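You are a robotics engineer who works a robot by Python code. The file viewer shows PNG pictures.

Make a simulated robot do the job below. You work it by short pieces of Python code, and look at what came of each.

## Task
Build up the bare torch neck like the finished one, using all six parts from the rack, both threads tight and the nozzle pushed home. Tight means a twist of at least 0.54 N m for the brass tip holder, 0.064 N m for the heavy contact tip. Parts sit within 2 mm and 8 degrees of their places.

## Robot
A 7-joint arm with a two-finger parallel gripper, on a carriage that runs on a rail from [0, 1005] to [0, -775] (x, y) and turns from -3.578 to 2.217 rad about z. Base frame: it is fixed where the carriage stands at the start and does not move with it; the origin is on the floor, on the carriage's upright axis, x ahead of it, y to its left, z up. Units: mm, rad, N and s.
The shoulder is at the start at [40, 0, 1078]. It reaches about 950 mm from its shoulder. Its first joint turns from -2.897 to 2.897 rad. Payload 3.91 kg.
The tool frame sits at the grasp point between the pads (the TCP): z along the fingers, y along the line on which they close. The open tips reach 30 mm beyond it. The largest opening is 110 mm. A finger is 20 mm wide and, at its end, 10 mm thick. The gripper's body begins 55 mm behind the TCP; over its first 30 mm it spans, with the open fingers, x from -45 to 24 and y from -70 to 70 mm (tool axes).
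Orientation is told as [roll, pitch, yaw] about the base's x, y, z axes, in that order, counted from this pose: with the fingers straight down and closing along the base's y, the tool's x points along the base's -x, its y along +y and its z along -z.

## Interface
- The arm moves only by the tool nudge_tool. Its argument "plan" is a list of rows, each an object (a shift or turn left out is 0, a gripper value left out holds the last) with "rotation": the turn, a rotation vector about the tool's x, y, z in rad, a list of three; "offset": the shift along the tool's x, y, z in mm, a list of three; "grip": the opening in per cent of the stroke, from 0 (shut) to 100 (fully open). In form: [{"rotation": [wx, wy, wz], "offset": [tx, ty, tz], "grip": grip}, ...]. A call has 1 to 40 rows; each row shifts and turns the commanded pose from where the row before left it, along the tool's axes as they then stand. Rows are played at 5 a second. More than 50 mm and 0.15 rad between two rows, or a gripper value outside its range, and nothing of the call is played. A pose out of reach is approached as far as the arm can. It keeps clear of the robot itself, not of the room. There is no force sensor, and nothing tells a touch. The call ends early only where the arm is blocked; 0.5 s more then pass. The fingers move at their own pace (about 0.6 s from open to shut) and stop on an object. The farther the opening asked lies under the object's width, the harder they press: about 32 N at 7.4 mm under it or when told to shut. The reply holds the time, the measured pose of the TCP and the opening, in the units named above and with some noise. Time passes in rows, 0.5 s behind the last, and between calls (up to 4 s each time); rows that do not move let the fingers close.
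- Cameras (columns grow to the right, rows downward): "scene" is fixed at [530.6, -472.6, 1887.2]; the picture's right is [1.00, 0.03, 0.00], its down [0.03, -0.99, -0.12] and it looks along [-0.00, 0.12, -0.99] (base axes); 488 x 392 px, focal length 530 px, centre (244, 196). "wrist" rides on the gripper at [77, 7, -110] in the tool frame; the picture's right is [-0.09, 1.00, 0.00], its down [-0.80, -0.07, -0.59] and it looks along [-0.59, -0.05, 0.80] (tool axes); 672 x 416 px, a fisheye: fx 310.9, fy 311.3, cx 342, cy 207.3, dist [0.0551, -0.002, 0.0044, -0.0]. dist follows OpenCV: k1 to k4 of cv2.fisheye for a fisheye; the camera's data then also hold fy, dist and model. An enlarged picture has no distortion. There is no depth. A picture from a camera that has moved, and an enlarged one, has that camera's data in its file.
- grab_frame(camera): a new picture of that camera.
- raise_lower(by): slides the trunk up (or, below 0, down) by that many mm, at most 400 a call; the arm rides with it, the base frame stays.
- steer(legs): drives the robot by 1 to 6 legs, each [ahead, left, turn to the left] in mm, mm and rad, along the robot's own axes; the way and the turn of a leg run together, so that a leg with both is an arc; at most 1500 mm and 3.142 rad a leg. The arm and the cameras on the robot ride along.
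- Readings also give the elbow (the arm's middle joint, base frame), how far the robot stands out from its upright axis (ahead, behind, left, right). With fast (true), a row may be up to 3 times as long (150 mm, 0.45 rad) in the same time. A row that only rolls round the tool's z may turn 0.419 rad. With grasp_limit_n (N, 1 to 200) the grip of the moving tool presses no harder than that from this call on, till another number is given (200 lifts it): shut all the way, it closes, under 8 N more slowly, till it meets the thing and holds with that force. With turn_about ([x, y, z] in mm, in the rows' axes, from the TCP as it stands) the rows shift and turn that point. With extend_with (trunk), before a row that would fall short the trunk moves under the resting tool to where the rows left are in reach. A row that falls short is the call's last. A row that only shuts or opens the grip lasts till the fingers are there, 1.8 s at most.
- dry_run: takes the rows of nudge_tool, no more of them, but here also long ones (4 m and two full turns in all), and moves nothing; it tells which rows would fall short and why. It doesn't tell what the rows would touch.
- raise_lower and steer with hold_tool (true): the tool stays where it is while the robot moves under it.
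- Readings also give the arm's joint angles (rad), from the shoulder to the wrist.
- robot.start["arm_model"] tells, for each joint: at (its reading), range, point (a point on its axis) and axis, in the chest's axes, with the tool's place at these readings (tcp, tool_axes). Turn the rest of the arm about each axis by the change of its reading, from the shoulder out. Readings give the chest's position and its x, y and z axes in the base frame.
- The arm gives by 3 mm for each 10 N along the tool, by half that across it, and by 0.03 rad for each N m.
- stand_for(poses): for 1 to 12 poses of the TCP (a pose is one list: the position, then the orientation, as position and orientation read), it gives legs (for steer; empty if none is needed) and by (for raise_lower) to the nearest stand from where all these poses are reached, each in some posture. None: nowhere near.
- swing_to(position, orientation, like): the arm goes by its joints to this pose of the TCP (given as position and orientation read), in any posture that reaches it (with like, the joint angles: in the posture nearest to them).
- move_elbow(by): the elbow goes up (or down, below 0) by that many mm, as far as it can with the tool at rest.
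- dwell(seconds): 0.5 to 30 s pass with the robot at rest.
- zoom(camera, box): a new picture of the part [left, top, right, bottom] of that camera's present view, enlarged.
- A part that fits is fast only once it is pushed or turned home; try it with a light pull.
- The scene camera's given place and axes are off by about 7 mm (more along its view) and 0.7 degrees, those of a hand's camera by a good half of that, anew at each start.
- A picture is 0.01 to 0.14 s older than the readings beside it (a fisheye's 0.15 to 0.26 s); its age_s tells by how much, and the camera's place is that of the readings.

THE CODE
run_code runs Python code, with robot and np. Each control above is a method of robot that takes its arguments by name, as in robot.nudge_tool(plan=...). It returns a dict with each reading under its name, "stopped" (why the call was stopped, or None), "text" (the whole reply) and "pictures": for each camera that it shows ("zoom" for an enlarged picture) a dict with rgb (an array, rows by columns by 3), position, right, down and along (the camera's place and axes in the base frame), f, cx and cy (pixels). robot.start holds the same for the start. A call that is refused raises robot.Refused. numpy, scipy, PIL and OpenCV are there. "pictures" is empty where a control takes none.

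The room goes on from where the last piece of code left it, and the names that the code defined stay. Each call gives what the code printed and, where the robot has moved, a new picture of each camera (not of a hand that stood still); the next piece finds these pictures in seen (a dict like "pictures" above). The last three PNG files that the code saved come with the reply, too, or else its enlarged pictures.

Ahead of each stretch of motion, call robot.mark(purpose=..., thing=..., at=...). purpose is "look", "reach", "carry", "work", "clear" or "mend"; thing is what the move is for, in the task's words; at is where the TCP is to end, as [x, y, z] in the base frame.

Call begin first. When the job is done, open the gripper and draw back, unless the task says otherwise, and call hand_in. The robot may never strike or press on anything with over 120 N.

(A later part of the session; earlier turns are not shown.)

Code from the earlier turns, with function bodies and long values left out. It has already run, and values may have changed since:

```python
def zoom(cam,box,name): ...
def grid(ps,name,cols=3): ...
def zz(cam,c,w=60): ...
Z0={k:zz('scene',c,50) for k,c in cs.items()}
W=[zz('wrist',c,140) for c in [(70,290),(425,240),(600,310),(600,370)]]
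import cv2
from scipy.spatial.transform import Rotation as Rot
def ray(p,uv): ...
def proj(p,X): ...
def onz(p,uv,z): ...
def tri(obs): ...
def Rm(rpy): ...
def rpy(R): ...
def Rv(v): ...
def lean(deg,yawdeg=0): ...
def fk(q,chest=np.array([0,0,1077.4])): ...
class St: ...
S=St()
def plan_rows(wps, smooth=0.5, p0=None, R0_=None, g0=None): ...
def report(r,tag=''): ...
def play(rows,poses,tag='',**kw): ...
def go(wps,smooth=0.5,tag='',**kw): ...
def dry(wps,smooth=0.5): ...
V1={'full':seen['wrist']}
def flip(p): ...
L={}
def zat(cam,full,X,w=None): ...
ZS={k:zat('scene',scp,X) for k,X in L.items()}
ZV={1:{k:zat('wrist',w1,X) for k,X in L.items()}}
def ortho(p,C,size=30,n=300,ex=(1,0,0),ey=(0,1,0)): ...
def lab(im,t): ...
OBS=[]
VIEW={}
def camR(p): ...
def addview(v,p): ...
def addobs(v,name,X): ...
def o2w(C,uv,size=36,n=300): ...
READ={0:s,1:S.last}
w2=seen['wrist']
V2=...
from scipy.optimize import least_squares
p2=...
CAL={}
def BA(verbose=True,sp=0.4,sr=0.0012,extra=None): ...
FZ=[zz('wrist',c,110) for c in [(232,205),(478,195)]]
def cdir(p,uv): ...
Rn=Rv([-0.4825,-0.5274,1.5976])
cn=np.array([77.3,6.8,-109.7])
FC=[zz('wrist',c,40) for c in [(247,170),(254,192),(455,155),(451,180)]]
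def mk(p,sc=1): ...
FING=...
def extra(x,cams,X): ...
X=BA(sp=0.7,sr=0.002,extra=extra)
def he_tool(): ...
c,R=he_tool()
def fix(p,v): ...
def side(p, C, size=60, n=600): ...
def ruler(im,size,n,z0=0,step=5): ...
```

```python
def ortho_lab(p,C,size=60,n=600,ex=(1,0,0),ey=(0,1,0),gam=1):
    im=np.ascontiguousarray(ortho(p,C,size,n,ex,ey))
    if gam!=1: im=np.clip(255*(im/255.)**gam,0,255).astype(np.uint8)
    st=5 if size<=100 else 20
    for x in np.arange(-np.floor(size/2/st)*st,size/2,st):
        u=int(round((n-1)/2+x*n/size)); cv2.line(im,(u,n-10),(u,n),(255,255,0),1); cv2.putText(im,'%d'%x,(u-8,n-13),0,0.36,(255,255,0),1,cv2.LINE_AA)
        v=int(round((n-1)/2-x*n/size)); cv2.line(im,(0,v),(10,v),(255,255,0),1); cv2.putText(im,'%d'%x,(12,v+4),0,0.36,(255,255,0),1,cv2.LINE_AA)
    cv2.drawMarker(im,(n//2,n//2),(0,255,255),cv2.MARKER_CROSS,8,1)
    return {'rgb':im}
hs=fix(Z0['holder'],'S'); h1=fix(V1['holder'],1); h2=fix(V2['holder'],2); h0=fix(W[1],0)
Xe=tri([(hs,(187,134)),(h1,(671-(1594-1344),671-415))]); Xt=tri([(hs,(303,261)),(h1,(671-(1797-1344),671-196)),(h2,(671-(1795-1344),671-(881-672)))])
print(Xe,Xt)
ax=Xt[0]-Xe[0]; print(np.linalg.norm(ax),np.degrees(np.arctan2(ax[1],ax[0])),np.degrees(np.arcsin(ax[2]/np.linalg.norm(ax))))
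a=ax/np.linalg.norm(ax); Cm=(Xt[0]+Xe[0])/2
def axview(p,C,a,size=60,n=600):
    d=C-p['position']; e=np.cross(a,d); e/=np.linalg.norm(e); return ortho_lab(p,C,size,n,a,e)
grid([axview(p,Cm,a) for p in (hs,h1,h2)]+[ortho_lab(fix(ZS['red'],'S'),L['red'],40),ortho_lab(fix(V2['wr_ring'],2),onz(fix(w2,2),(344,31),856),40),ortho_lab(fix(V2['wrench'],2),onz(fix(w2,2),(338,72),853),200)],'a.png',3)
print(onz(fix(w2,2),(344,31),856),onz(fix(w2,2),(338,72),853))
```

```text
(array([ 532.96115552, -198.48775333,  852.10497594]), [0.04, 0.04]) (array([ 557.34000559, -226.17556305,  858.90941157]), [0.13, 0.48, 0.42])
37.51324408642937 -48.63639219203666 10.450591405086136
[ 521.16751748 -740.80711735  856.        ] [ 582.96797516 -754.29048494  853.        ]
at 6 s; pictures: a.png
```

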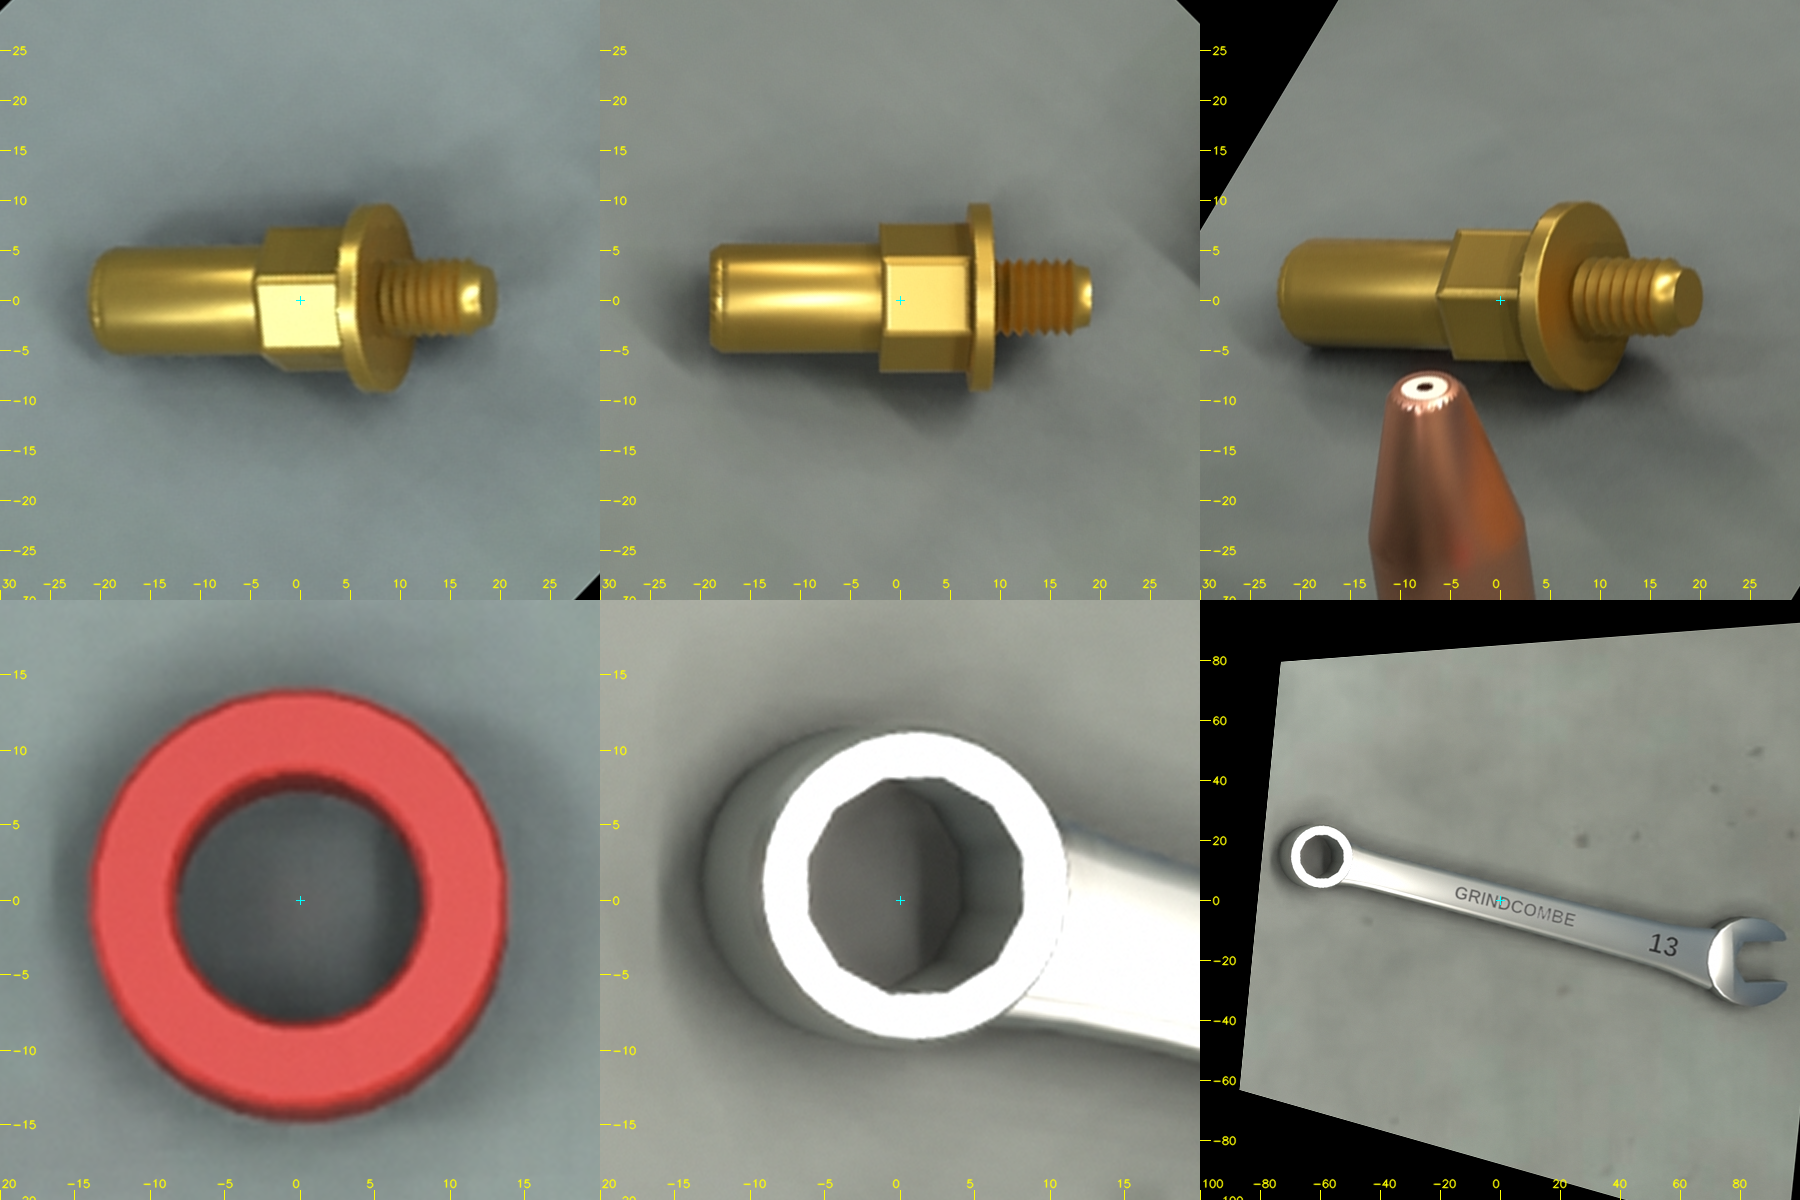

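```python
HOLD0=dict(end=Xe[0].copy(),thr=Xt[0].copy())
ZT=848.0
pr=L['red'].copy()
robot.mark(purpose='reach',thing='red insulating ring',at=[float(pr[0]),float(pr[1]),880.0])
r=go([dict(p=[pr[0]-5,pr[1]-30,985],R=lean(2),g=45),dict(p=[pr[0],pr[1],935],R=lean(0),g=42,v=150)],0.7)
```

```text
t 9.2 pos [518.5, -336.0, 934.6] rpy [-0.008, 0.004, -0.006] w 45.9 | err [ 1.7 -0.8 -0.4] [-0.008  0.004 -0.006] | q [-0.333, 0.543, -0.122, 1.881, 0.087, 0.73, 0.169] stopped None
at 9 s; pictures: scene, wrist
```

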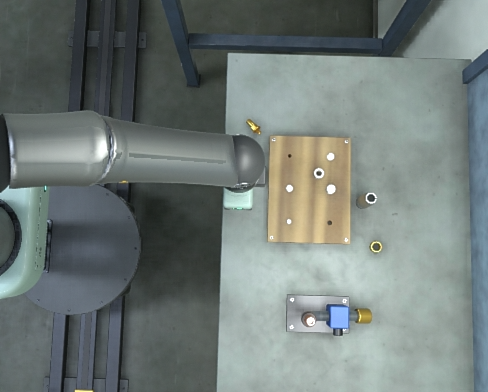

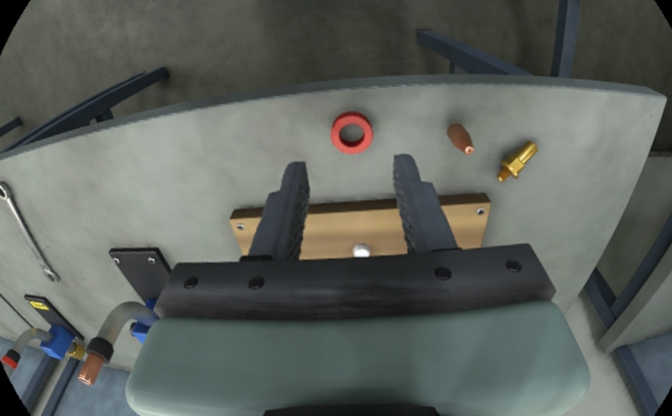

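```python
from scipy.ndimage import map_coordinates, gaussian_filter
from scipy.optimize import minimize
def circfit(im,size,rs,search=3.0,c0=(0,0),angs=None):
    # rs: list of (radius mm, sign) sign +1: brighter outside, -1: darker outside, 0: any colour edge
    n=im.shape[0]; k=n/size; f=np.stack([gaussian_filter(im[...,c].astype(float),0.1*k) for c in range(3)])
    th=np.linspace(0,2*np.pi,90,endpoint=False) if angs is None else np.radians(angs)
    def score(c,sc=1.0):
        s=0
        for r,sg in rs:
            v=[]
            for rr in (r*sc-0.15,r*sc+0.15):
                u=(n-1)/2+(c[0]+rr*np.cos(th))*k; w=(n-1)/2-(c[1]+rr*np.sin(th))*k
                v.append(np.stack([map_coordinates(f[ch],[w,u],order=1,mode='nearest') for ch in range(3)]))
            d=v[1]-v[0]
            e=np.linalg.norm(d,axis=0) if sg==0 else np.clip(sg*d.mean(0),0,None)
            s+=np.sqrt(e+1).mean()
        return s
    g=np.arange(-search,search+.01,0.25); best=max(((score((c0[0]+x,c0[1]+y)),c0[0]+x,c0[1]+y) for x in g for y in g))
    o=minimize(lambda z:-score(z[:2],z[2]),[best[1],best[2],1.0],method='Nelder-Mead',options=dict(initial_simplex=np.array([best[1],best[2],1.0])+np.vstack([np.zeros(3),np.diag([.15,.15,.02])]),xatol=0.003,fatol=1e-4))
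    return o.x[:2],o.x[2],-o.fun
SPEC={'b':[(1.7,1)],'n':[(2.1,1)],'h1':[(3.3,1)],'h2':[(4.35,1)],'tip':[(0.6,1)],'red':[(13.8,0),(8.4,0)],'white':[(9.3,-1),(5.9,1)],'nozzle':[(8.0,0),(9.6,0)],'ring':[(8.4,1),(10,0)],'neck':[(4.25,1)]}
def spec(k): return SPEC.get(k) or SPEC[k[0]]
def hefix(p):
    q=dict(p); R=camR(p); q['position']=np.array(p['position'])+R@CAL['he'][:3]; q['right'],q['down'],q['along']=(R@Rv(CAL['he'][3:])).T; return q
def drawc(im,size,c,r,col=(0,255,0)):
    n=im.shape[0]; k=n/size
    for t in np.linspace(0,2*np.pi,24,endpoint=False):
        cv2.circle(im,(int(round(((n-1)/2+(c[0]+r*np.cos(t))*k)*16)),int(round(((n-1)/2-(c[1]+r*np.sin(t))*k)*16))),12,col,-1,cv2.LINE_AA,4)
PEND={}
def look(v,names,full=None,png='a.png',search=3.0):
    full=full or robot.grab_frame(camera='wrist')['pictures']['wrist']
    addview(v,full); READ[v]=S.last; CMD[v]=(S.p.copy(),S.R.copy()); ZV[v]={'full':full}; ims=[]; PEND[v]={}
    for k in names:
        z=zat('wrist',hefix(full),L[k],64)
        if z is None: continue
        ZV[v][k]=z; q=hefix(z); rs=spec(k); size=2*max(r for r,_ in rs)+12
        im=np.ascontiguousarray(ortho(q,L[k],size,300)); c,scl,scr=circfit(im,size,rs,search)
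        for r_,_ in rs: drawc(im,size,c,r_*scl)
        Xw=L[k]+[c[0],c[1],0]; d=camR(q).T@(Xw-q['position']); PEND[v][k]=d/np.linalg.norm(d)
        ims.append(lab(im,'%s %.2f %.2f s%.3f'%(k,c[0],c[1],scl)))
    grid(ims,png,min(5,len(ims)))
def accept(v,skip=()):
    for k,d in PEND[v].items():
        if k not in skip: OBS.append((v,k,d))
CMD={}
look(3,['red','tip','b1','b4','n1','n2'])
```

```text
at 9 s; pictures: a.png
```

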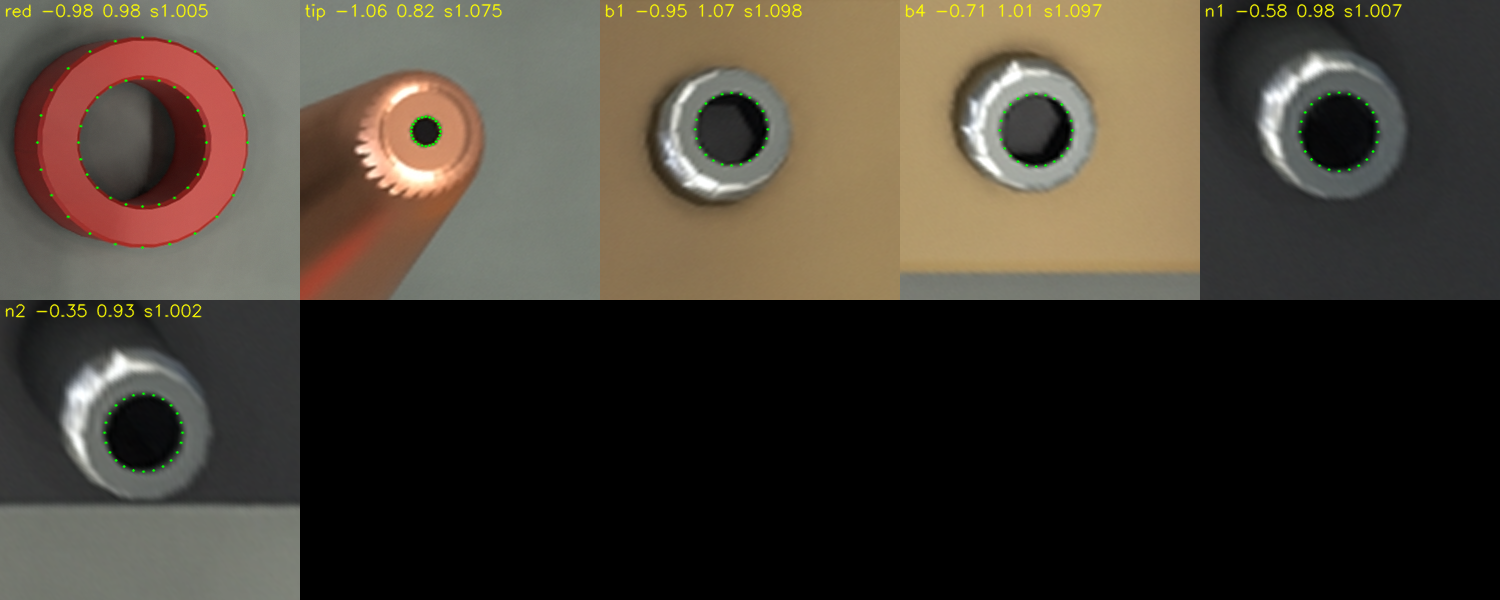

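```python
SPEC['b']=[(1.85,1)]; SPEC['tip']=[(0.65,1)]; SPEC['red']=[(13.9,0),(8.45,0)]
accept(3)
X=BA(sp=0.7,sr=0.002,extra=extra); L.update({k:v.copy() for k,v in X.items()})
def tool_of(v):
    o,Rc=CAL['cams'][v]; c,Rt=he_tool(); R=Rc@Rt.T; return o-R@c,R
def tell(v):
    p,R=tool_of(v); pc,Rc=CMD[v]
    print('view',v,'true tcp',np.round(p,2),'true-cmd',np.round(p-pc,2),np.round(Rot.from_matrix(R@Rc.T).as_rotvec(),4),'| read-cmd',np.round(READ[v]['position']-pc,1),np.round(Rot.from_matrix(Rm(READ[v]['orientation'])@Rc.T).as_rotvec(),4))
    return p,R
tell(3)
o,Rc=VIEW[3]; Rt=Rc@Rn.T; print('pose implied by the picture',np.round(o-Rt@cn,2),np.round(rpy(Rt),4))
```

```text
cost 22.170421240800096 he [-2.9429e+00 -2.8166e+00 -9.2559e+00 -1.9000e-03 -8.9000e-03 -8.1000e-03] sd [0.3394 0.3235 0.4672 0.0016 0.0017 0.0016] scene [ 2.9797e+00  3.3210e-01 -5.4520e-01 -2.4000e-03 -1.7000e-03  1.0000e-04]
 view 1 [-9.873e-01  6.361e-01  5.425e-01  2.000e-04  1.600e-03  9.000e-04]
 view 0 [ 0.5677  0.0796 -0.1744 -0.0008 -0.0023  0.0012]
 view 2 [-0.1896 -0.2793 -0.3557 -0.0005 -0.0006 -0.0008]
 view 3 [ 4.508e-01 -3.952e-01  5.200e-03 -3.000e-04  3.000e-04 -8.000e-04]
b1 [ 584.17 -237.37  863.06] [0.9  0.76 0.89] [('S', 0.07), (1, 0.03), (2, 0.07), (3, 0.04)]
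b2 [ 727.87 -237.46  863.05] [1.12 0.92 0.89] [('S', 0.04), (1, 0.02), (2, 0.08)]
b3 [ 727.96 -431.    863.05] [1.07 0.73 0.89] [('S', 0.11), (1, 0.01), (2, 0.06)]
b4 [ 584.2  -430.98  863.05] [0.82 0.57 0.88] [('S', 0.04), (1, 0.13), (2, 0.11), (3, 0.02)]
h1 [ 616.13 -269.36  861.95] [0.92 0.74 0.9 ] [('S', 0.02), (1, 0.03), (2, 0.05)]
h2 [ 696.01 -399.1   861.95] [1.01 0.71 0.9 ] [('S', 0.07), (1, 0.06), (2, 0.04)]
n1 [ 626.17 -547.84  858.73] [0.93 0.62 0.92] [('S', 0.07), (1, 0.03), (2, 0.01), (3, 0.04)]
n2 [ 626.2  -599.72  858.73] [0.96 0.65 0.92] [('S', 0.09), (1, 0.03), (2, 0.0), (3, 0.05)]
n3 [ 725.98 -547.85  858.73] [1.12 0.74 0.92] [('S', 0.04), (1, 0.03)]
neck [ 646.31 -573.57  988.5 ] [0.9  0.64 0.72] [('S', 0.04), (1, 0.02), (2, 0.0)]
nozzle [ 762.09 -355.95  922.78] [1.08 0.81 0.85] [('S', 0.04), (1, 0.02), (2, 0.04)]
red [ 516.27 -334.8   857.49] [0.77 0.58 0.89] [('S', 0.01), (1, 0.13), (2, 0.21), (0, 0.51), (3, 0.05)]
ring [ 786.   -443.01  863.12] [1.18 0.81 0.96] [('S', 0.08), (1, 0.03), (2, 0.04)]
tip [ 518.01 -263.83  886.07] [0.8  0.66 0.86] [('S', 0.04), (1, 0.05), (2, 0.16), (0, 0.45), (3, 0.04)]
white [ 671.98 -305.01  878.03] [0.98 0.75 0.89] [('S', 0.05), (1, 0.02), (2, 0.05)]
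view 3 true tcp [ 518.65 -335.97  933.72] true-cmd [ 1.85 -0.72 -1.28] [-0.006   0.0069 -0.0066] | read-cmd [ 1.7 -0.8 -0.4] [-0.008  0.004 -0.006]
pose implied by the picture [ 518.24 -335.47  933.74] [-0.0058  0.0065 -0.0058]
at 9 s; pictures: none, as the robot has not moved
```

```python
pr=L['red']
r=go([dict(p=[pr[0]-1.7,pr[1]+0.7,880.6],v=70,g=36)],0.5)
r=go([dict(g=12,t=0.2)],0.02,tag='grip')
def grip(g,**kw):
    r=robot.nudge_tool(plan=[{'grip':g}],**kw); S.g=g; report(r,'grip'); return r
look(4,['red','tip','b1','b4','n1','n2'])
```

```text
t 11.2 pos [517.7, -336.2, 888.6] rpy [-0.018, -0.007, -0.002] w 39.4 | err [ 3.1 -2.1  8. ] [-0.018  -0.007  -0.0021] | q [-0.34, 0.625, -0.12, 1.901, 0.087, 0.623, 0.175] stopped None
grip t 12.2 pos [516.8, -338.2, 890.2] rpy [-0.014, -0.002, -0.006] w 15.0 | err [ 2.2 -4.1  9.6] [-0.014 -0.002 -0.006] | q [-0.328, 0.625, -0.117, 1.899, 0.091, 0.627, 0.168] stopped None
at 12 s; pictures: scene, wrist, a.png
```

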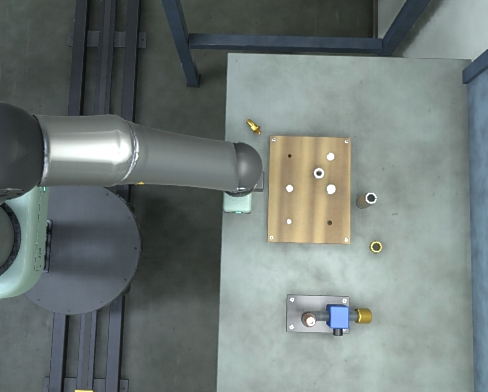

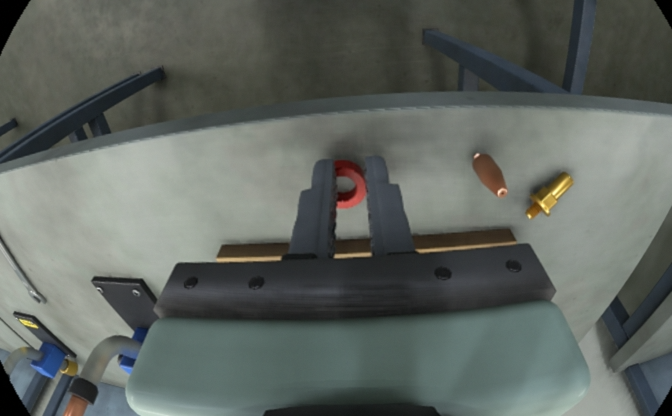

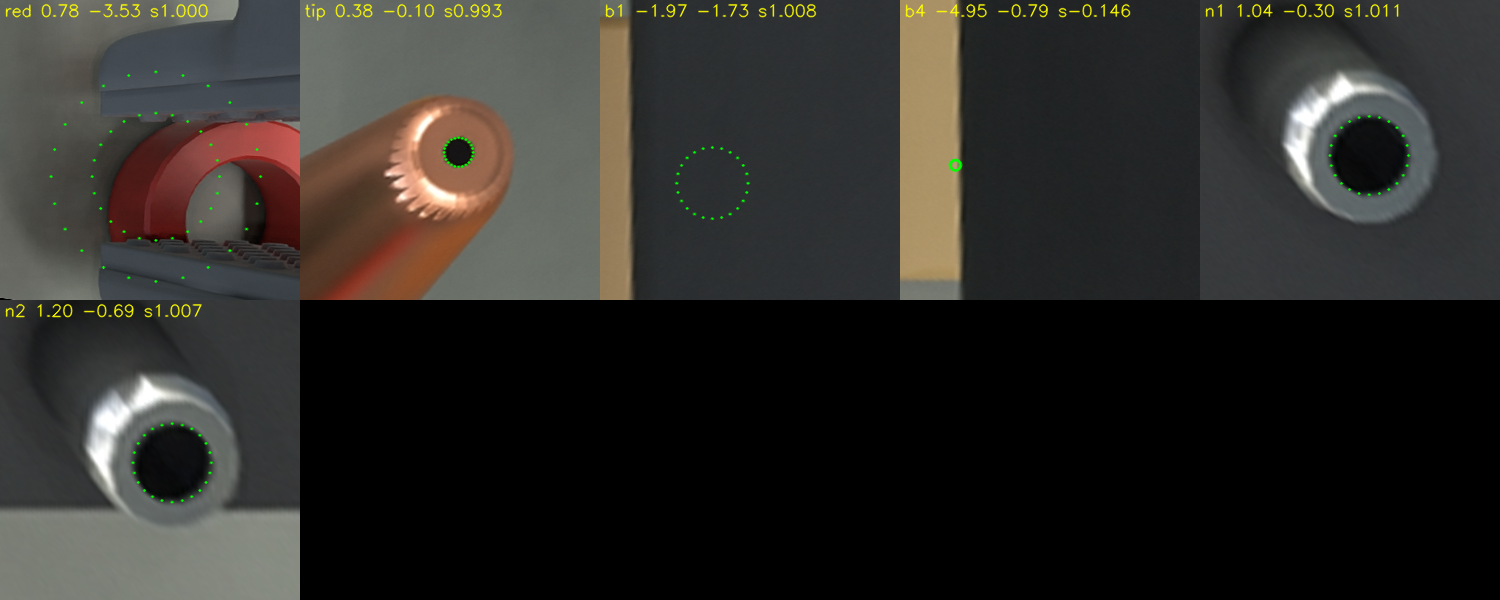

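```python
za=zz('wrist',(348,190),80); zb=zz('wrist',(348,200),160)
def cropz(p,c,w):
    im=p['rgb']; x,y=int(c[0]-w/2),int(c[1]-w/2); return {'rgb':cv2.resize(im[y:y+w,x:x+w],(672,672),interpolation=cv2.INTER_CUBIC)}
grid([mk(za),mk(zb),mk(cropz(ZV[3]['full'],(350,190),160)),mk(ZV[3]['red'])],'a.png',2)
c,Rt=he_tool()
for uv,y in [((303,162),-23),((394,155),23)]:
    d=Rt@cdir(ZV[3]['full'],uv); print(np.round(c+d*(30-c[2])/d[2],1),np.round(c+d*(9.3-c[0])/d[0],1))
```

```text
[  9.2 -24.7  30. ] [  9.3 -24.7  29.7]
[ 9.5 23.5 30. ] [ 9.3 23.6 30.4]
at 12 s; pictures: a.png
```

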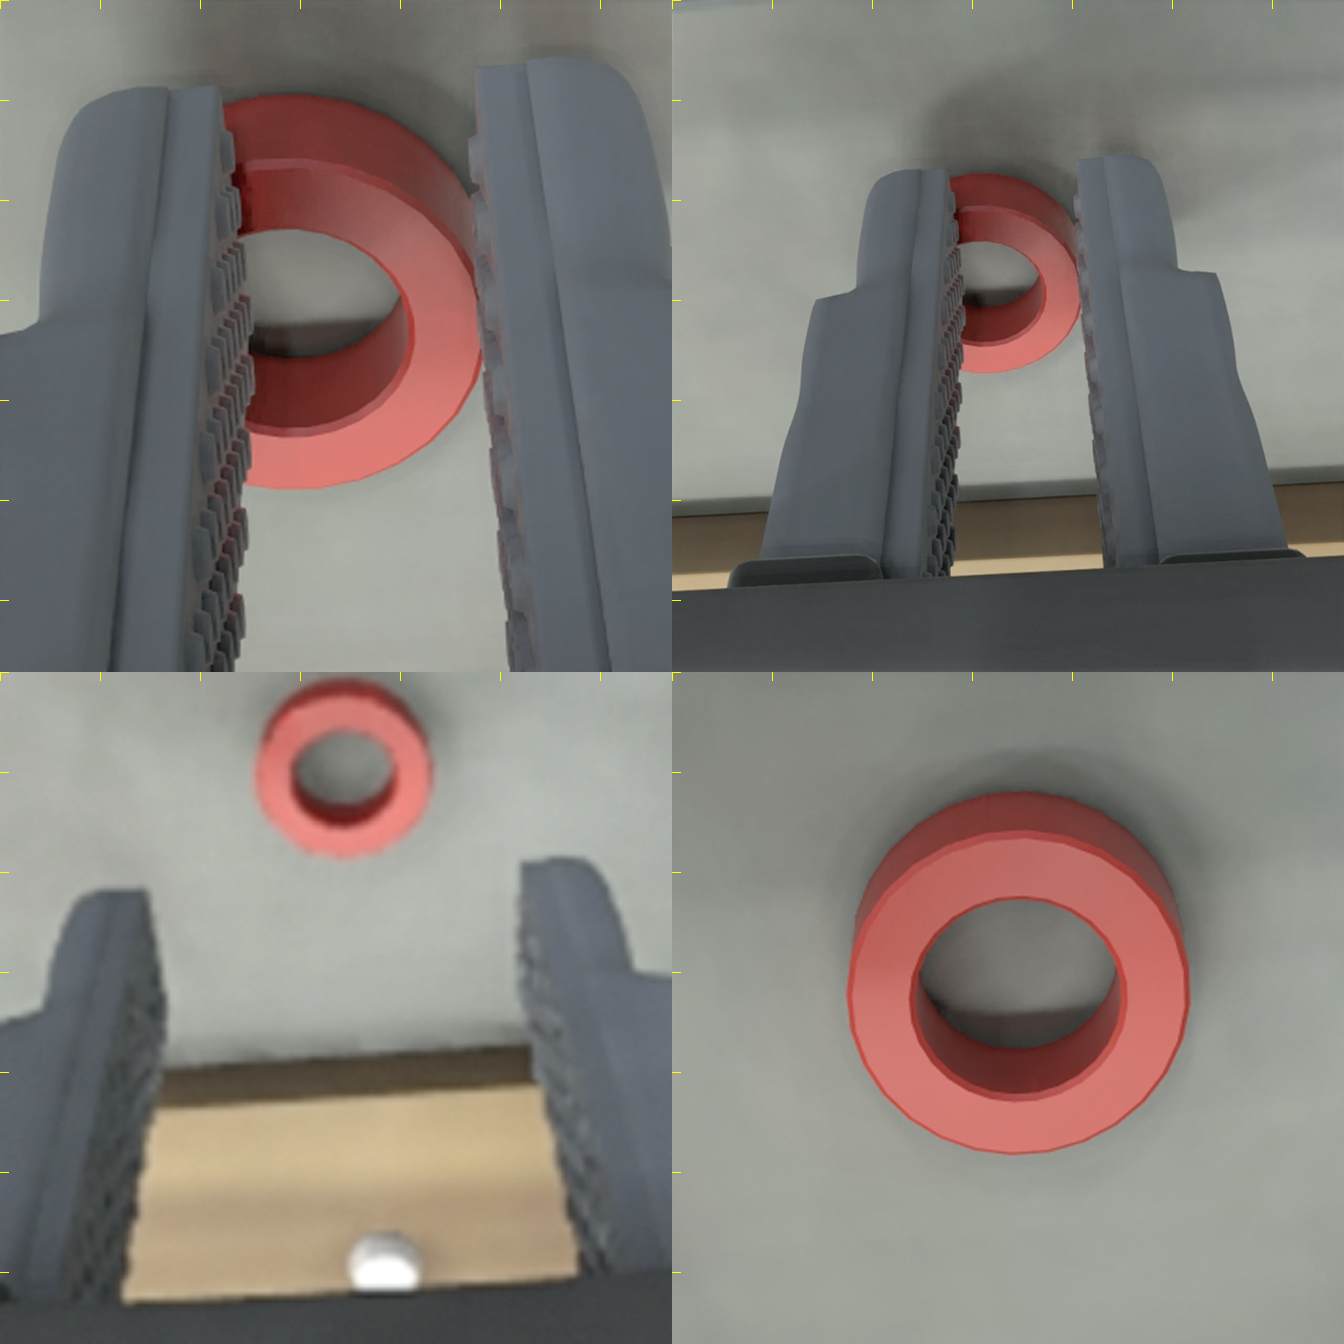

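```python
accept(4,skip=('red','b1','b4'))
def pnp(v,sp=0.6,sr=0.0015,verbose=True):
    c,Rt=CAL['he'][:3],Rv(CAL['he'][3:]); o0,R0c=VIEW[v]; o0=o0+R0c@c; R0c=R0c@Rt
    ob=[(n,d) for vv,n,d in OBS if vv==v]
    def res(e):
        out=list(e[:3]/sp)+list(e[3:]/sr)
        for n,d in ob:
            o=o0+e[:3]; dist=np.linalg.norm(L[n]-o); out+=list(np.cross(L[n]-o,Rv(e[3:])@R0c@d)/(0.04+dist*0.00015))
        return out
    e=least_squares(res,np.zeros(6),x_scale=[1,1,1,.003,.003,.003]).x
    CAL['cams'][v]=(o0+e[:3],Rv(e[3:])@R0c)
    if verbose: print('pnp',np.round(e,4),[(n,round(float(np.linalg.norm(np.cross(L[n]-CAL['cams'][v][0],CAL['cams'][v][1]@d))),2)) for n,d in ob])
    return tell(v)
pnp(4)
def fitring(p,C,rs,search=3,angs=None,size=None,n=400):
    size=size or 2*max(r for r,_ in rs)+12
    im=np.ascontiguousarray(ortho(p,C,size,n)); c,scl,scr=circfit(im,size,rs,search,angs=angs)
    for r_,_ in rs: drawc(im,size,c,r_*scl)
    Xw=np.array(C)+[c[0],c[1],0]
    return Xw,scl,lab(im,'%.2f %.2f s%.3f'%(Xw[0],Xw[1],scl))
Xw,scl,im=fitring(fix(za,4),L['red']+[12,-9,0],SPEC['red'],4,angs=np.arange(-15,196,4))
print(Xw,scl); grid([im],'a.png',1)
```

```text
pnp [-0.431  -0.0015  0.0616  0.001   0.0006 -0.0008] [('tip', 0.01), ('n1', 0.06), ('n2', 0.06)]
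view 4 true tcp [ 517.89 -338.23  889.01] true-cmd [ 3.32 -4.13  8.41] [-0.0148 -0.0018 -0.0091] | read-cmd [ 2.2 -4.1  9.6] [-0.014 -0.002 -0.006]
[ 528.83266514 -344.37613587  857.49490739] 0.9964332039924331
at 12 s; pictures: a.png
```

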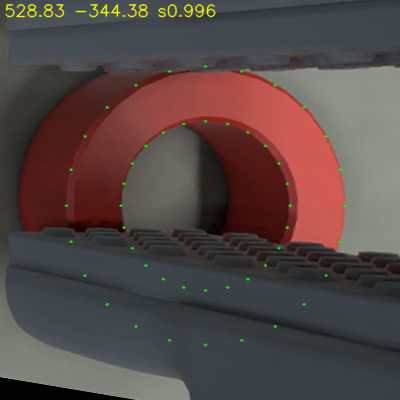

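```python
OBS[:]=[(v,('red0' if n=='red' else n),d) for v,n,d in OBS]; L['red0']=L['red'].copy(); L['red']=Xw.copy()
robot.mark(purpose='mend',thing='red insulating ring',at=[528.8,-344.4,900.0])
r=go([dict(p=S.p+[1,-1,20],v=60),dict(p=[527.8,-344.0,902],g=42,t=0.5)],0.3)
look(5,['red','tip','n1','n2'])
```

```text
t 13.7 pos [530.0, -345.4, 901.1] rpy [-0.003, 0.0, -0.008] w 45.9 | err [ 2.2 -1.4 -0.9] [-0.003  0.    -0.008] | q [-0.298, 0.616, -0.11, 1.864, 0.096, 0.668, 0.14] stopped None
at 14 s; pictures: scene, wrist, a.png
```

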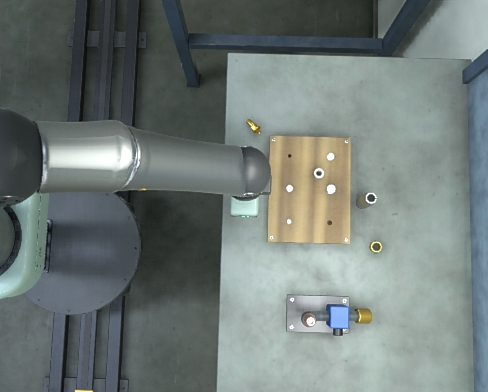

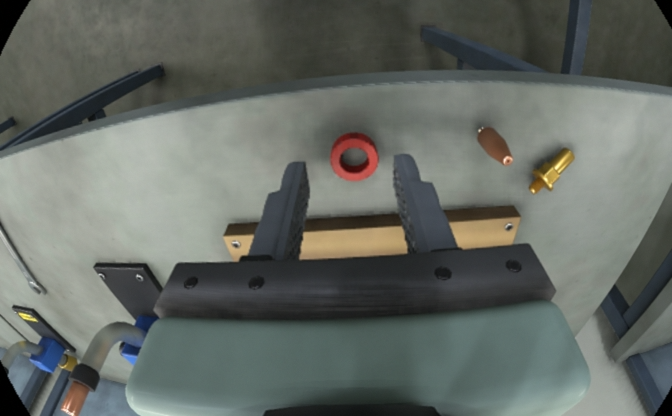

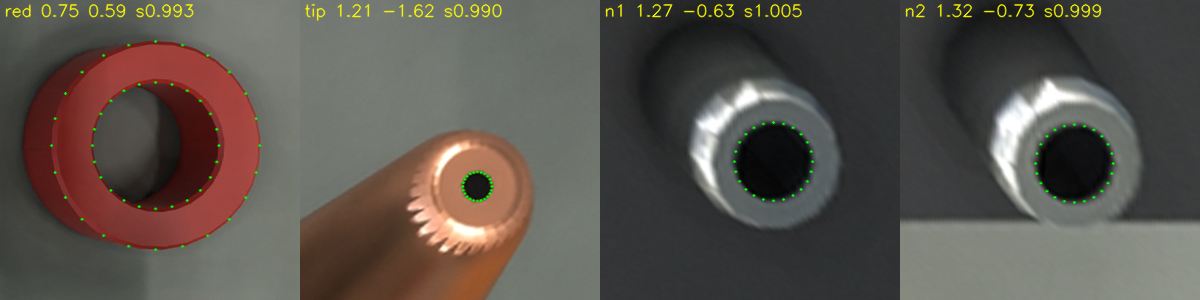

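```python
look(5,['red','tip','n1','n2','b1','b4'])
accept(5,skip=('red',)); p,R=pnp(5,sp=0.8,sr=0.002)
o,Rc=CAL['cams'][5]; d=Rc@PEND[5]['red']; L['red']=o+d*(L['red'][2]-o[2])/d[2]; print(L['red'])
```

```text
pnp [-1.5408e+00  6.6790e-01  1.0521e+00  1.9000e-03  1.8000e-03  8.0000e-04] [('tip', 0.03), ('n1', 0.01), ('n2', 0.04), ('b1', 0.01), ('b4', 0.04)]
view 5 true tcp [ 528.5  -345.11  901.25] true-cmd [ 0.7  -1.11 -0.75] [-0.0032  0.0028 -0.0057] | read-cmd [ 2.2 -1.4 -0.9] [-0.003  0.    -0.008]
[ 528.24156558 -342.78385625  857.49490739]
at 14 s; pictures: a.png
```

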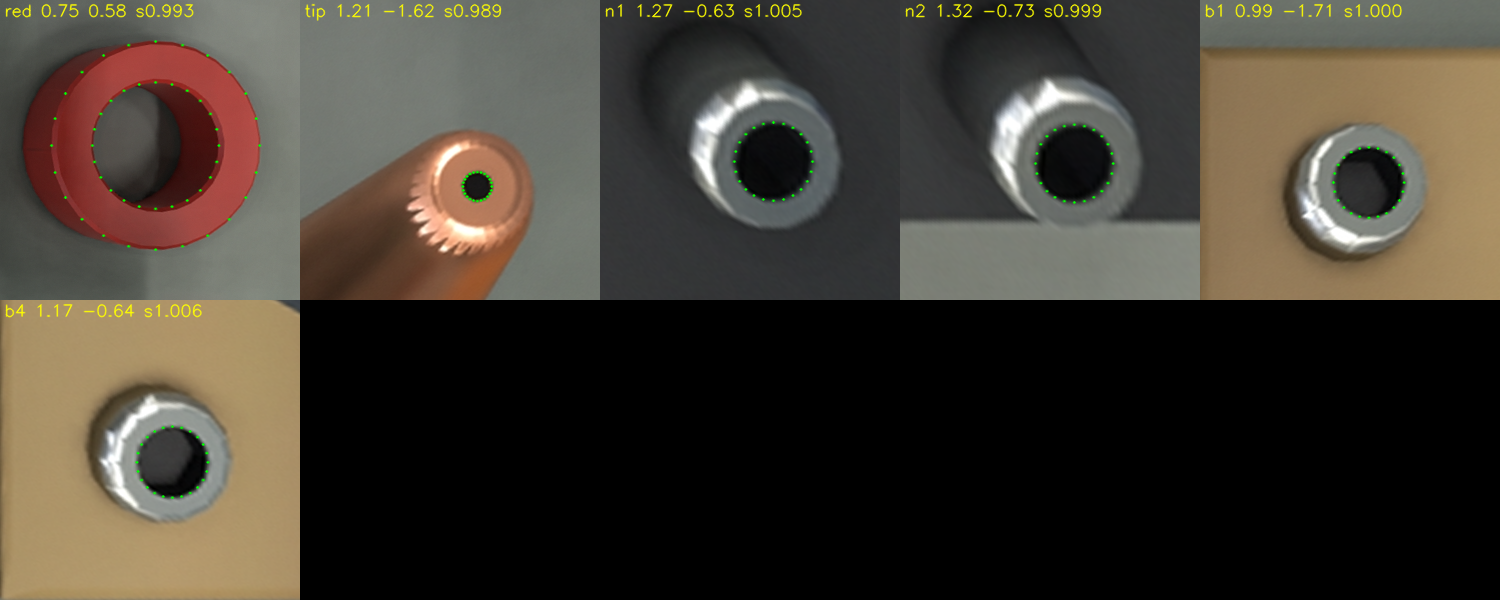

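```python
robot.mark(purpose='reach',thing='red insulating ring',at=[528.2,-342.8,880.5])
r=go([dict(p=S.p+[-0.2,2.2,-20.9],v=50)],0.4)
if r['position'][2]-S.p[2]<2.5:
    grip(12)
    look(6,['red','tip','n1','n2'])
```

```text
t 15.0 pos [529.7, -343.5, 881.1] rpy [-0.003, 0.0, -0.008] w 45.9 | err [ 2.1 -1.7 -0. ] [-0.003  0.    -0.008] | q [-0.298, 0.654, -0.103, 1.868, 0.101, 0.625, 0.141] stopped None
grip t 15.9 pos [529.7, -343.5, 881.2] rpy [-0.003, 0.0, -0.008] w 25.9 | err [ 2.1 -1.7  0.1] [-0.003  0.    -0.008] | q [-0.298, 0.654, -0.103, 1.868, 0.101, 0.625, 0.141] stopped None
at 16 s; pictures: scene, wrist, a.png
```

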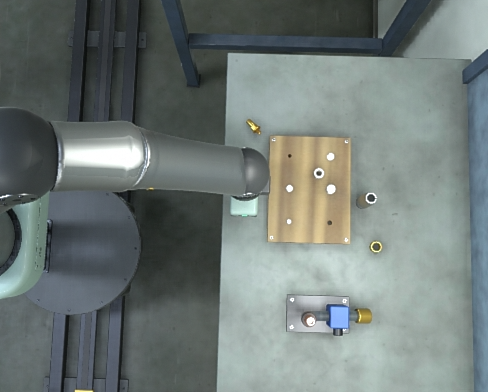

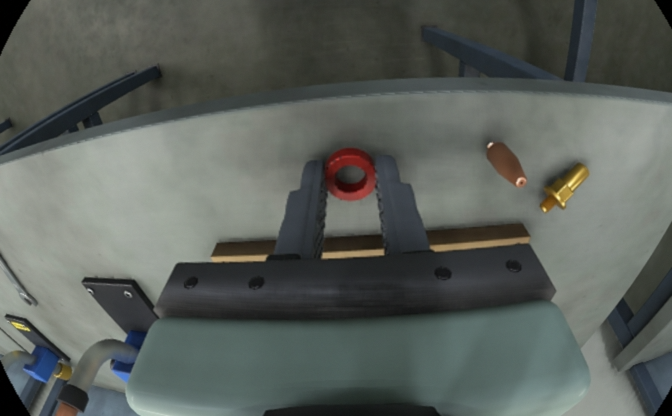

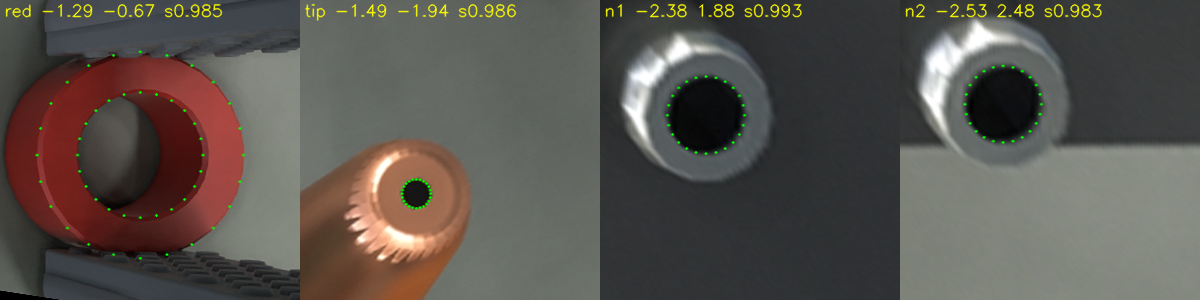

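```python
accept(6,skip=('red',)); p,R=pnp(6,sp=1.0,sr=0.002)
o,Rc=CAL['cams'][6]; d=Rc@PEND[6]['red']; Xr=o+d*(L['red'][2]-o[2])/d[2]; print(Xr, 'in tool',R.T@(Xr-p))
Xw,scl,im=fitring(fix(ZV[6]['red'],6),Xr,SPEC['red'],1); print(Xw,scl)
for v in (3,4,5,6):
    o,Rc=VIEW[v]; Rt=Rc@Rn.T; print(v,'picture pose',np.round(o-Rt@cn,2),np.round(rpy(Rt),4),'reading',READ[v]['position'],READ[v]['orientation'],'true',np.round(tool_of(v)[0],2),np.round(rpy(tool_of(v)[1]),4))
print(S.last['text'])
```

```text
pnp [ 2.0470e-01  6.4550e-01  1.7699e+00  6.0000e-04 -3.0000e-04 -1.0000e-04] [('tip', 0.01), ('n1', 0.08), ('n2', 0.08)]
view 6 true tcp [ 528.54 -342.72  880.91] true-cmd [ 0.94 -0.92 -0.19] [-0.0028  0.0011 -0.0059] | read-cmd [ 2.1 -1.7  0.1] [-0.003  0.    -0.008]
[ 528.2915321  -342.79987149  857.49490739] in tool [ 2.19610146e-01 -1.65300264e-02  2.34107798e+01]
[ 528.29231388 -342.82645153  857.49490739] 0.9984922617902042
3 picture pose [ 518.24 -335.47  933.74] [-0.0058  0.0065 -0.0058] reading [518.5, -336.0, 934.6] [-0.008, 0.004, -0.006] true [ 518.65 -335.97  933.72] [-0.006   0.0068 -0.0066]
4 picture pose [ 518.39 -338.28  889.01] [-0.0158 -0.0024 -0.0083] reading [516.8, -338.2, 890.2] [-0.014, -0.002, -0.006] true [ 517.89 -338.23  889.01] [-0.0148 -0.0018 -0.0091]
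5 picture pose [ 530.24 -346.05  900.35] [-0.0051  0.0011 -0.0064] reading [530.0, -345.4, 901.1] [-0.003, 0.0, -0.008] true [ 528.5  -345.11  901.25] [-0.0032  0.0028 -0.0057]
6 picture pose [ 528.3  -343.43  879.11] [-0.0034  0.0014 -0.0058] reading [529.7, -343.5, 881.2] [-0.003, 0.0, -0.008] true [ 528.54 -342.72  880.91] [-0.0028  0.0011 -0.0059]
t: 15.9
position: [529.7, -343.5, 881.2]
orientation: [-0.003, 0.0, -0.008]
width: 25.9
joint angles: [-0.298, 0.654, -0.103, 1.868, 0.101, 0.625, 0.141]
elbow: [290.7, -375.8, 1356.3]
joints allow a turn about the tool's z of: [3.665, -4.014]
trunk travel left (down, up): [-523.0, 67.0]
robot x, y, heading: [-1.9, -451.1, 0.003]
stands out: [581.0, 209.0, 1666.0, 534.0]
chest position: [-0.7, -449.8, 1077.6]
chest axes: [[1.0, 0.0, 0.0], [0.0, 1.0, 0.0], [0.0, 0.0, 1.0]]
at 16 s; pictures: none, as the robot has not moved
```

```python
INH=R.T@(Xr-p); INA=R.T@np.array([0,0,1.])   # part's top centre and its up axis, in the tool
N=L['neck'].copy()
robot.mark(purpose='carry',thing='red insulating ring',at=[646.3,-573.6,996.0])
r=go([dict(p=S.p+[5,-10,70],v=160),dict(p=[630,-545,1052]),dict(p=[N[0]-1,N[1]+0.5,1052],v=120),dict(p=[N[0]-1,N[1]+0.5,1028],v=70)],0.6)
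look(7,['n1','n2','n3','b4','b3','b1','h2','tip','white'])
zr=zat('wrist',hefix(ZV[7]['full']),N+[0,0,5],80); grid([zr],'b.png',1)
```

```text
t 19.0 pos [646.6, -575.5, 1028.9] rpy [-0.003, 0.0, -0.008] w 25.9 | err [ 1.3 -2.4  0.9] [-0.003  0.    -0.008] | q [0.096, 0.709, -0.175, 1.283, 0.119, 1.159, -0.271] stopped None
at 19 s; pictures: scene, wrist, a.png, b.png
```

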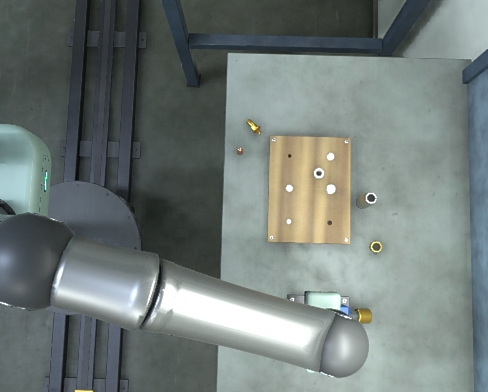

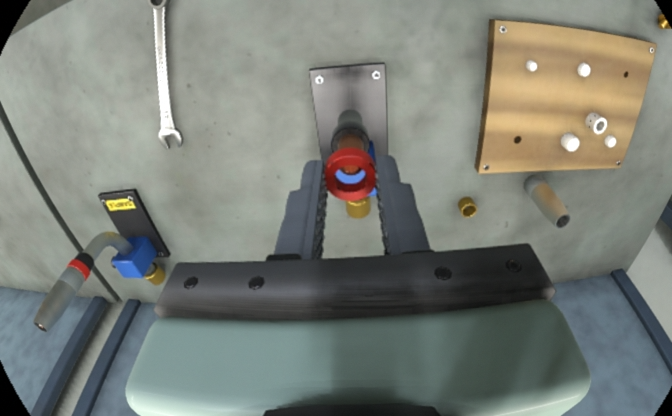

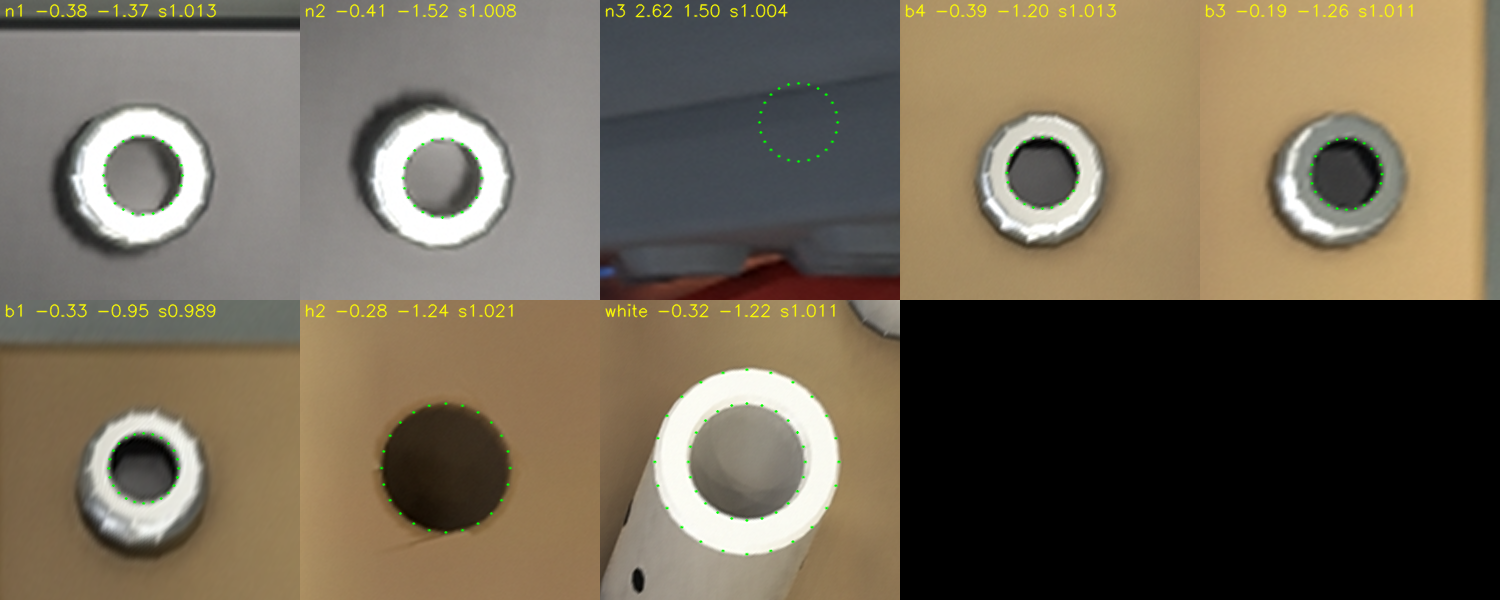

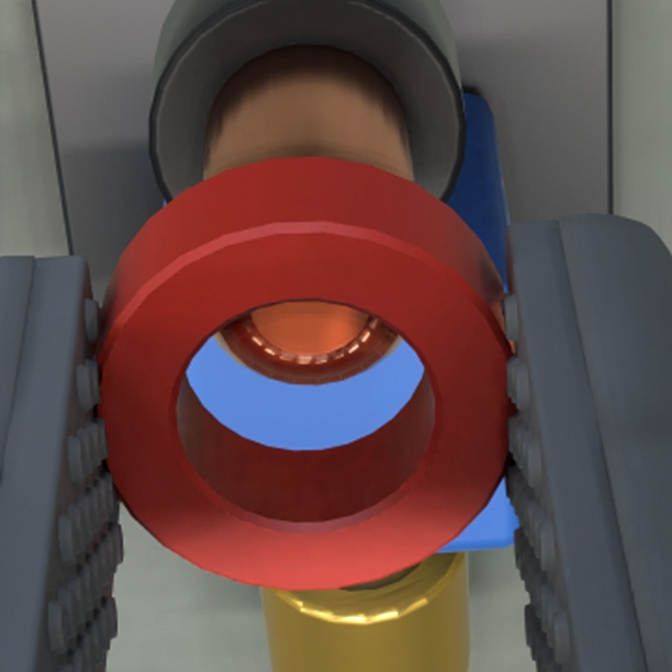

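```python
accept(7,skip=('n3',)); p,R=pnp(7,sp=1.0,sr=0.002)
Xw,scl,im=fitring(fix(zr,7),p+R@INH,SPEC['red'],1); print('pred',p+R@INH,'fit',Xw,scl,'axis',R@INA,'neck',N)
def overlay(p,circs,im=None):
    im=p['rgb'].copy() if im is None else im
    for C,r,*ax in circs:
        a=np.array(ax[0] if ax else [0,0,1.]); e1=np.cross(a,[0.3,0.9,0.1]); e1/=np.linalg.norm(e1); e2=np.cross(a,e1)
        t=np.linspace(0,2*np.pi,48,endpoint=False)[:,None]
        for u,v in proj(p,np.array(C)+r*(np.cos(t)*e1+np.sin(t)*e2)):
            if abs(u)<3000 and abs(v)<3000: cv2.circle(im,(int((u-.5)*16),int((v-.5)*16)),14,(0,255,0),-1,cv2.LINE_AA,4)
    return {'rgb':im}
grid([im,overlay(fix(zr,7),[(N,4.25),(N-[0,0,26],8),(N-[0,0,26],12.5),(N-[0,0,1.5],8)])],'a.png',2)
```

```text
pnp [ 3.2520e-01  1.2062e+00 -5.5590e-01  7.0000e-04 -6.0000e-04  4.0000e-04] [('n1', 0.02), ('n2', 0.03), ('b4', 0.02), ('b3', 0.04), ('b1', 0.06), ('h2', 0.02), ('white', 0.07)]
view 7 true tcp [ 645.68 -574.09 1028.04] true-cmd [ 0.37 -1.02  0.04] [-0.0034 -0.0008 -0.0056] | read-cmd [ 1.3 -2.4  0.9] [-0.003  0.    -0.008]
pred [ 645.48034777 -574.1832244  1004.62956466] fit [ 645.51386775 -574.17522767 1004.62956466] 0.9964725208753287 axis [-1.98867174e-03  5.74680242e-04  9.99997857e-01] neck [ 646.30569019 -573.56945906  988.49861789]
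at 19 s; pictures: a.png
```

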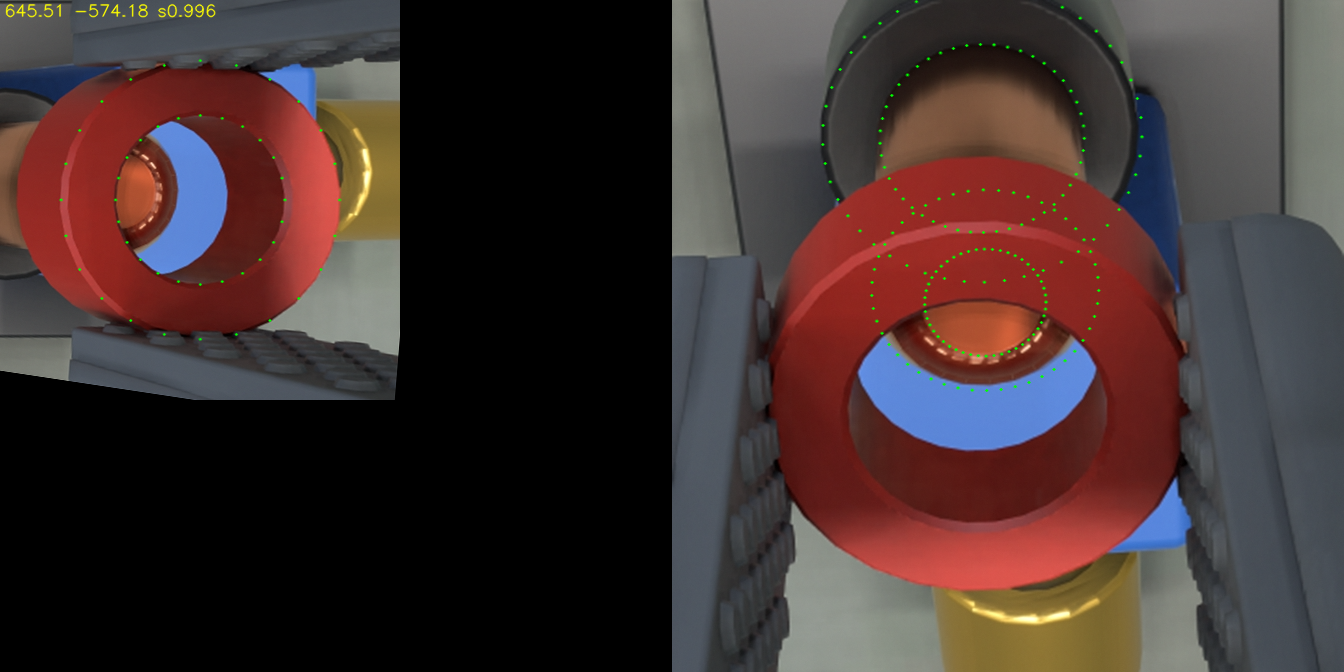

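```python
b=S.p+[0.75,0.4,0]
r=go([dict(p=b+[0,0,-3],v=15),dict(p=b+[0,0,-11],v=18),dict(p=b+[0,0,-32.3],v=35)],0.3)
look(8,['n1','n2','b4','b3','h2','neck'])
zr=zat('wrist',hefix(ZV[8]['full']),N+[0,0,-12],80); grid([zr],'b.png',1)
```

```text
t 20.9 pos [647.4, -573.6, 997.5] rpy [-0.003, -0.002, -0.008] w 25.9 | err [ 1.3 -0.9  1.8] [-0.003 -0.002 -0.008] | q [0.098, 0.742, -0.168, 1.316, 0.124, 1.093, -0.272] stopped None
at 21 s; pictures: scene, wrist, a.png, b.png
```

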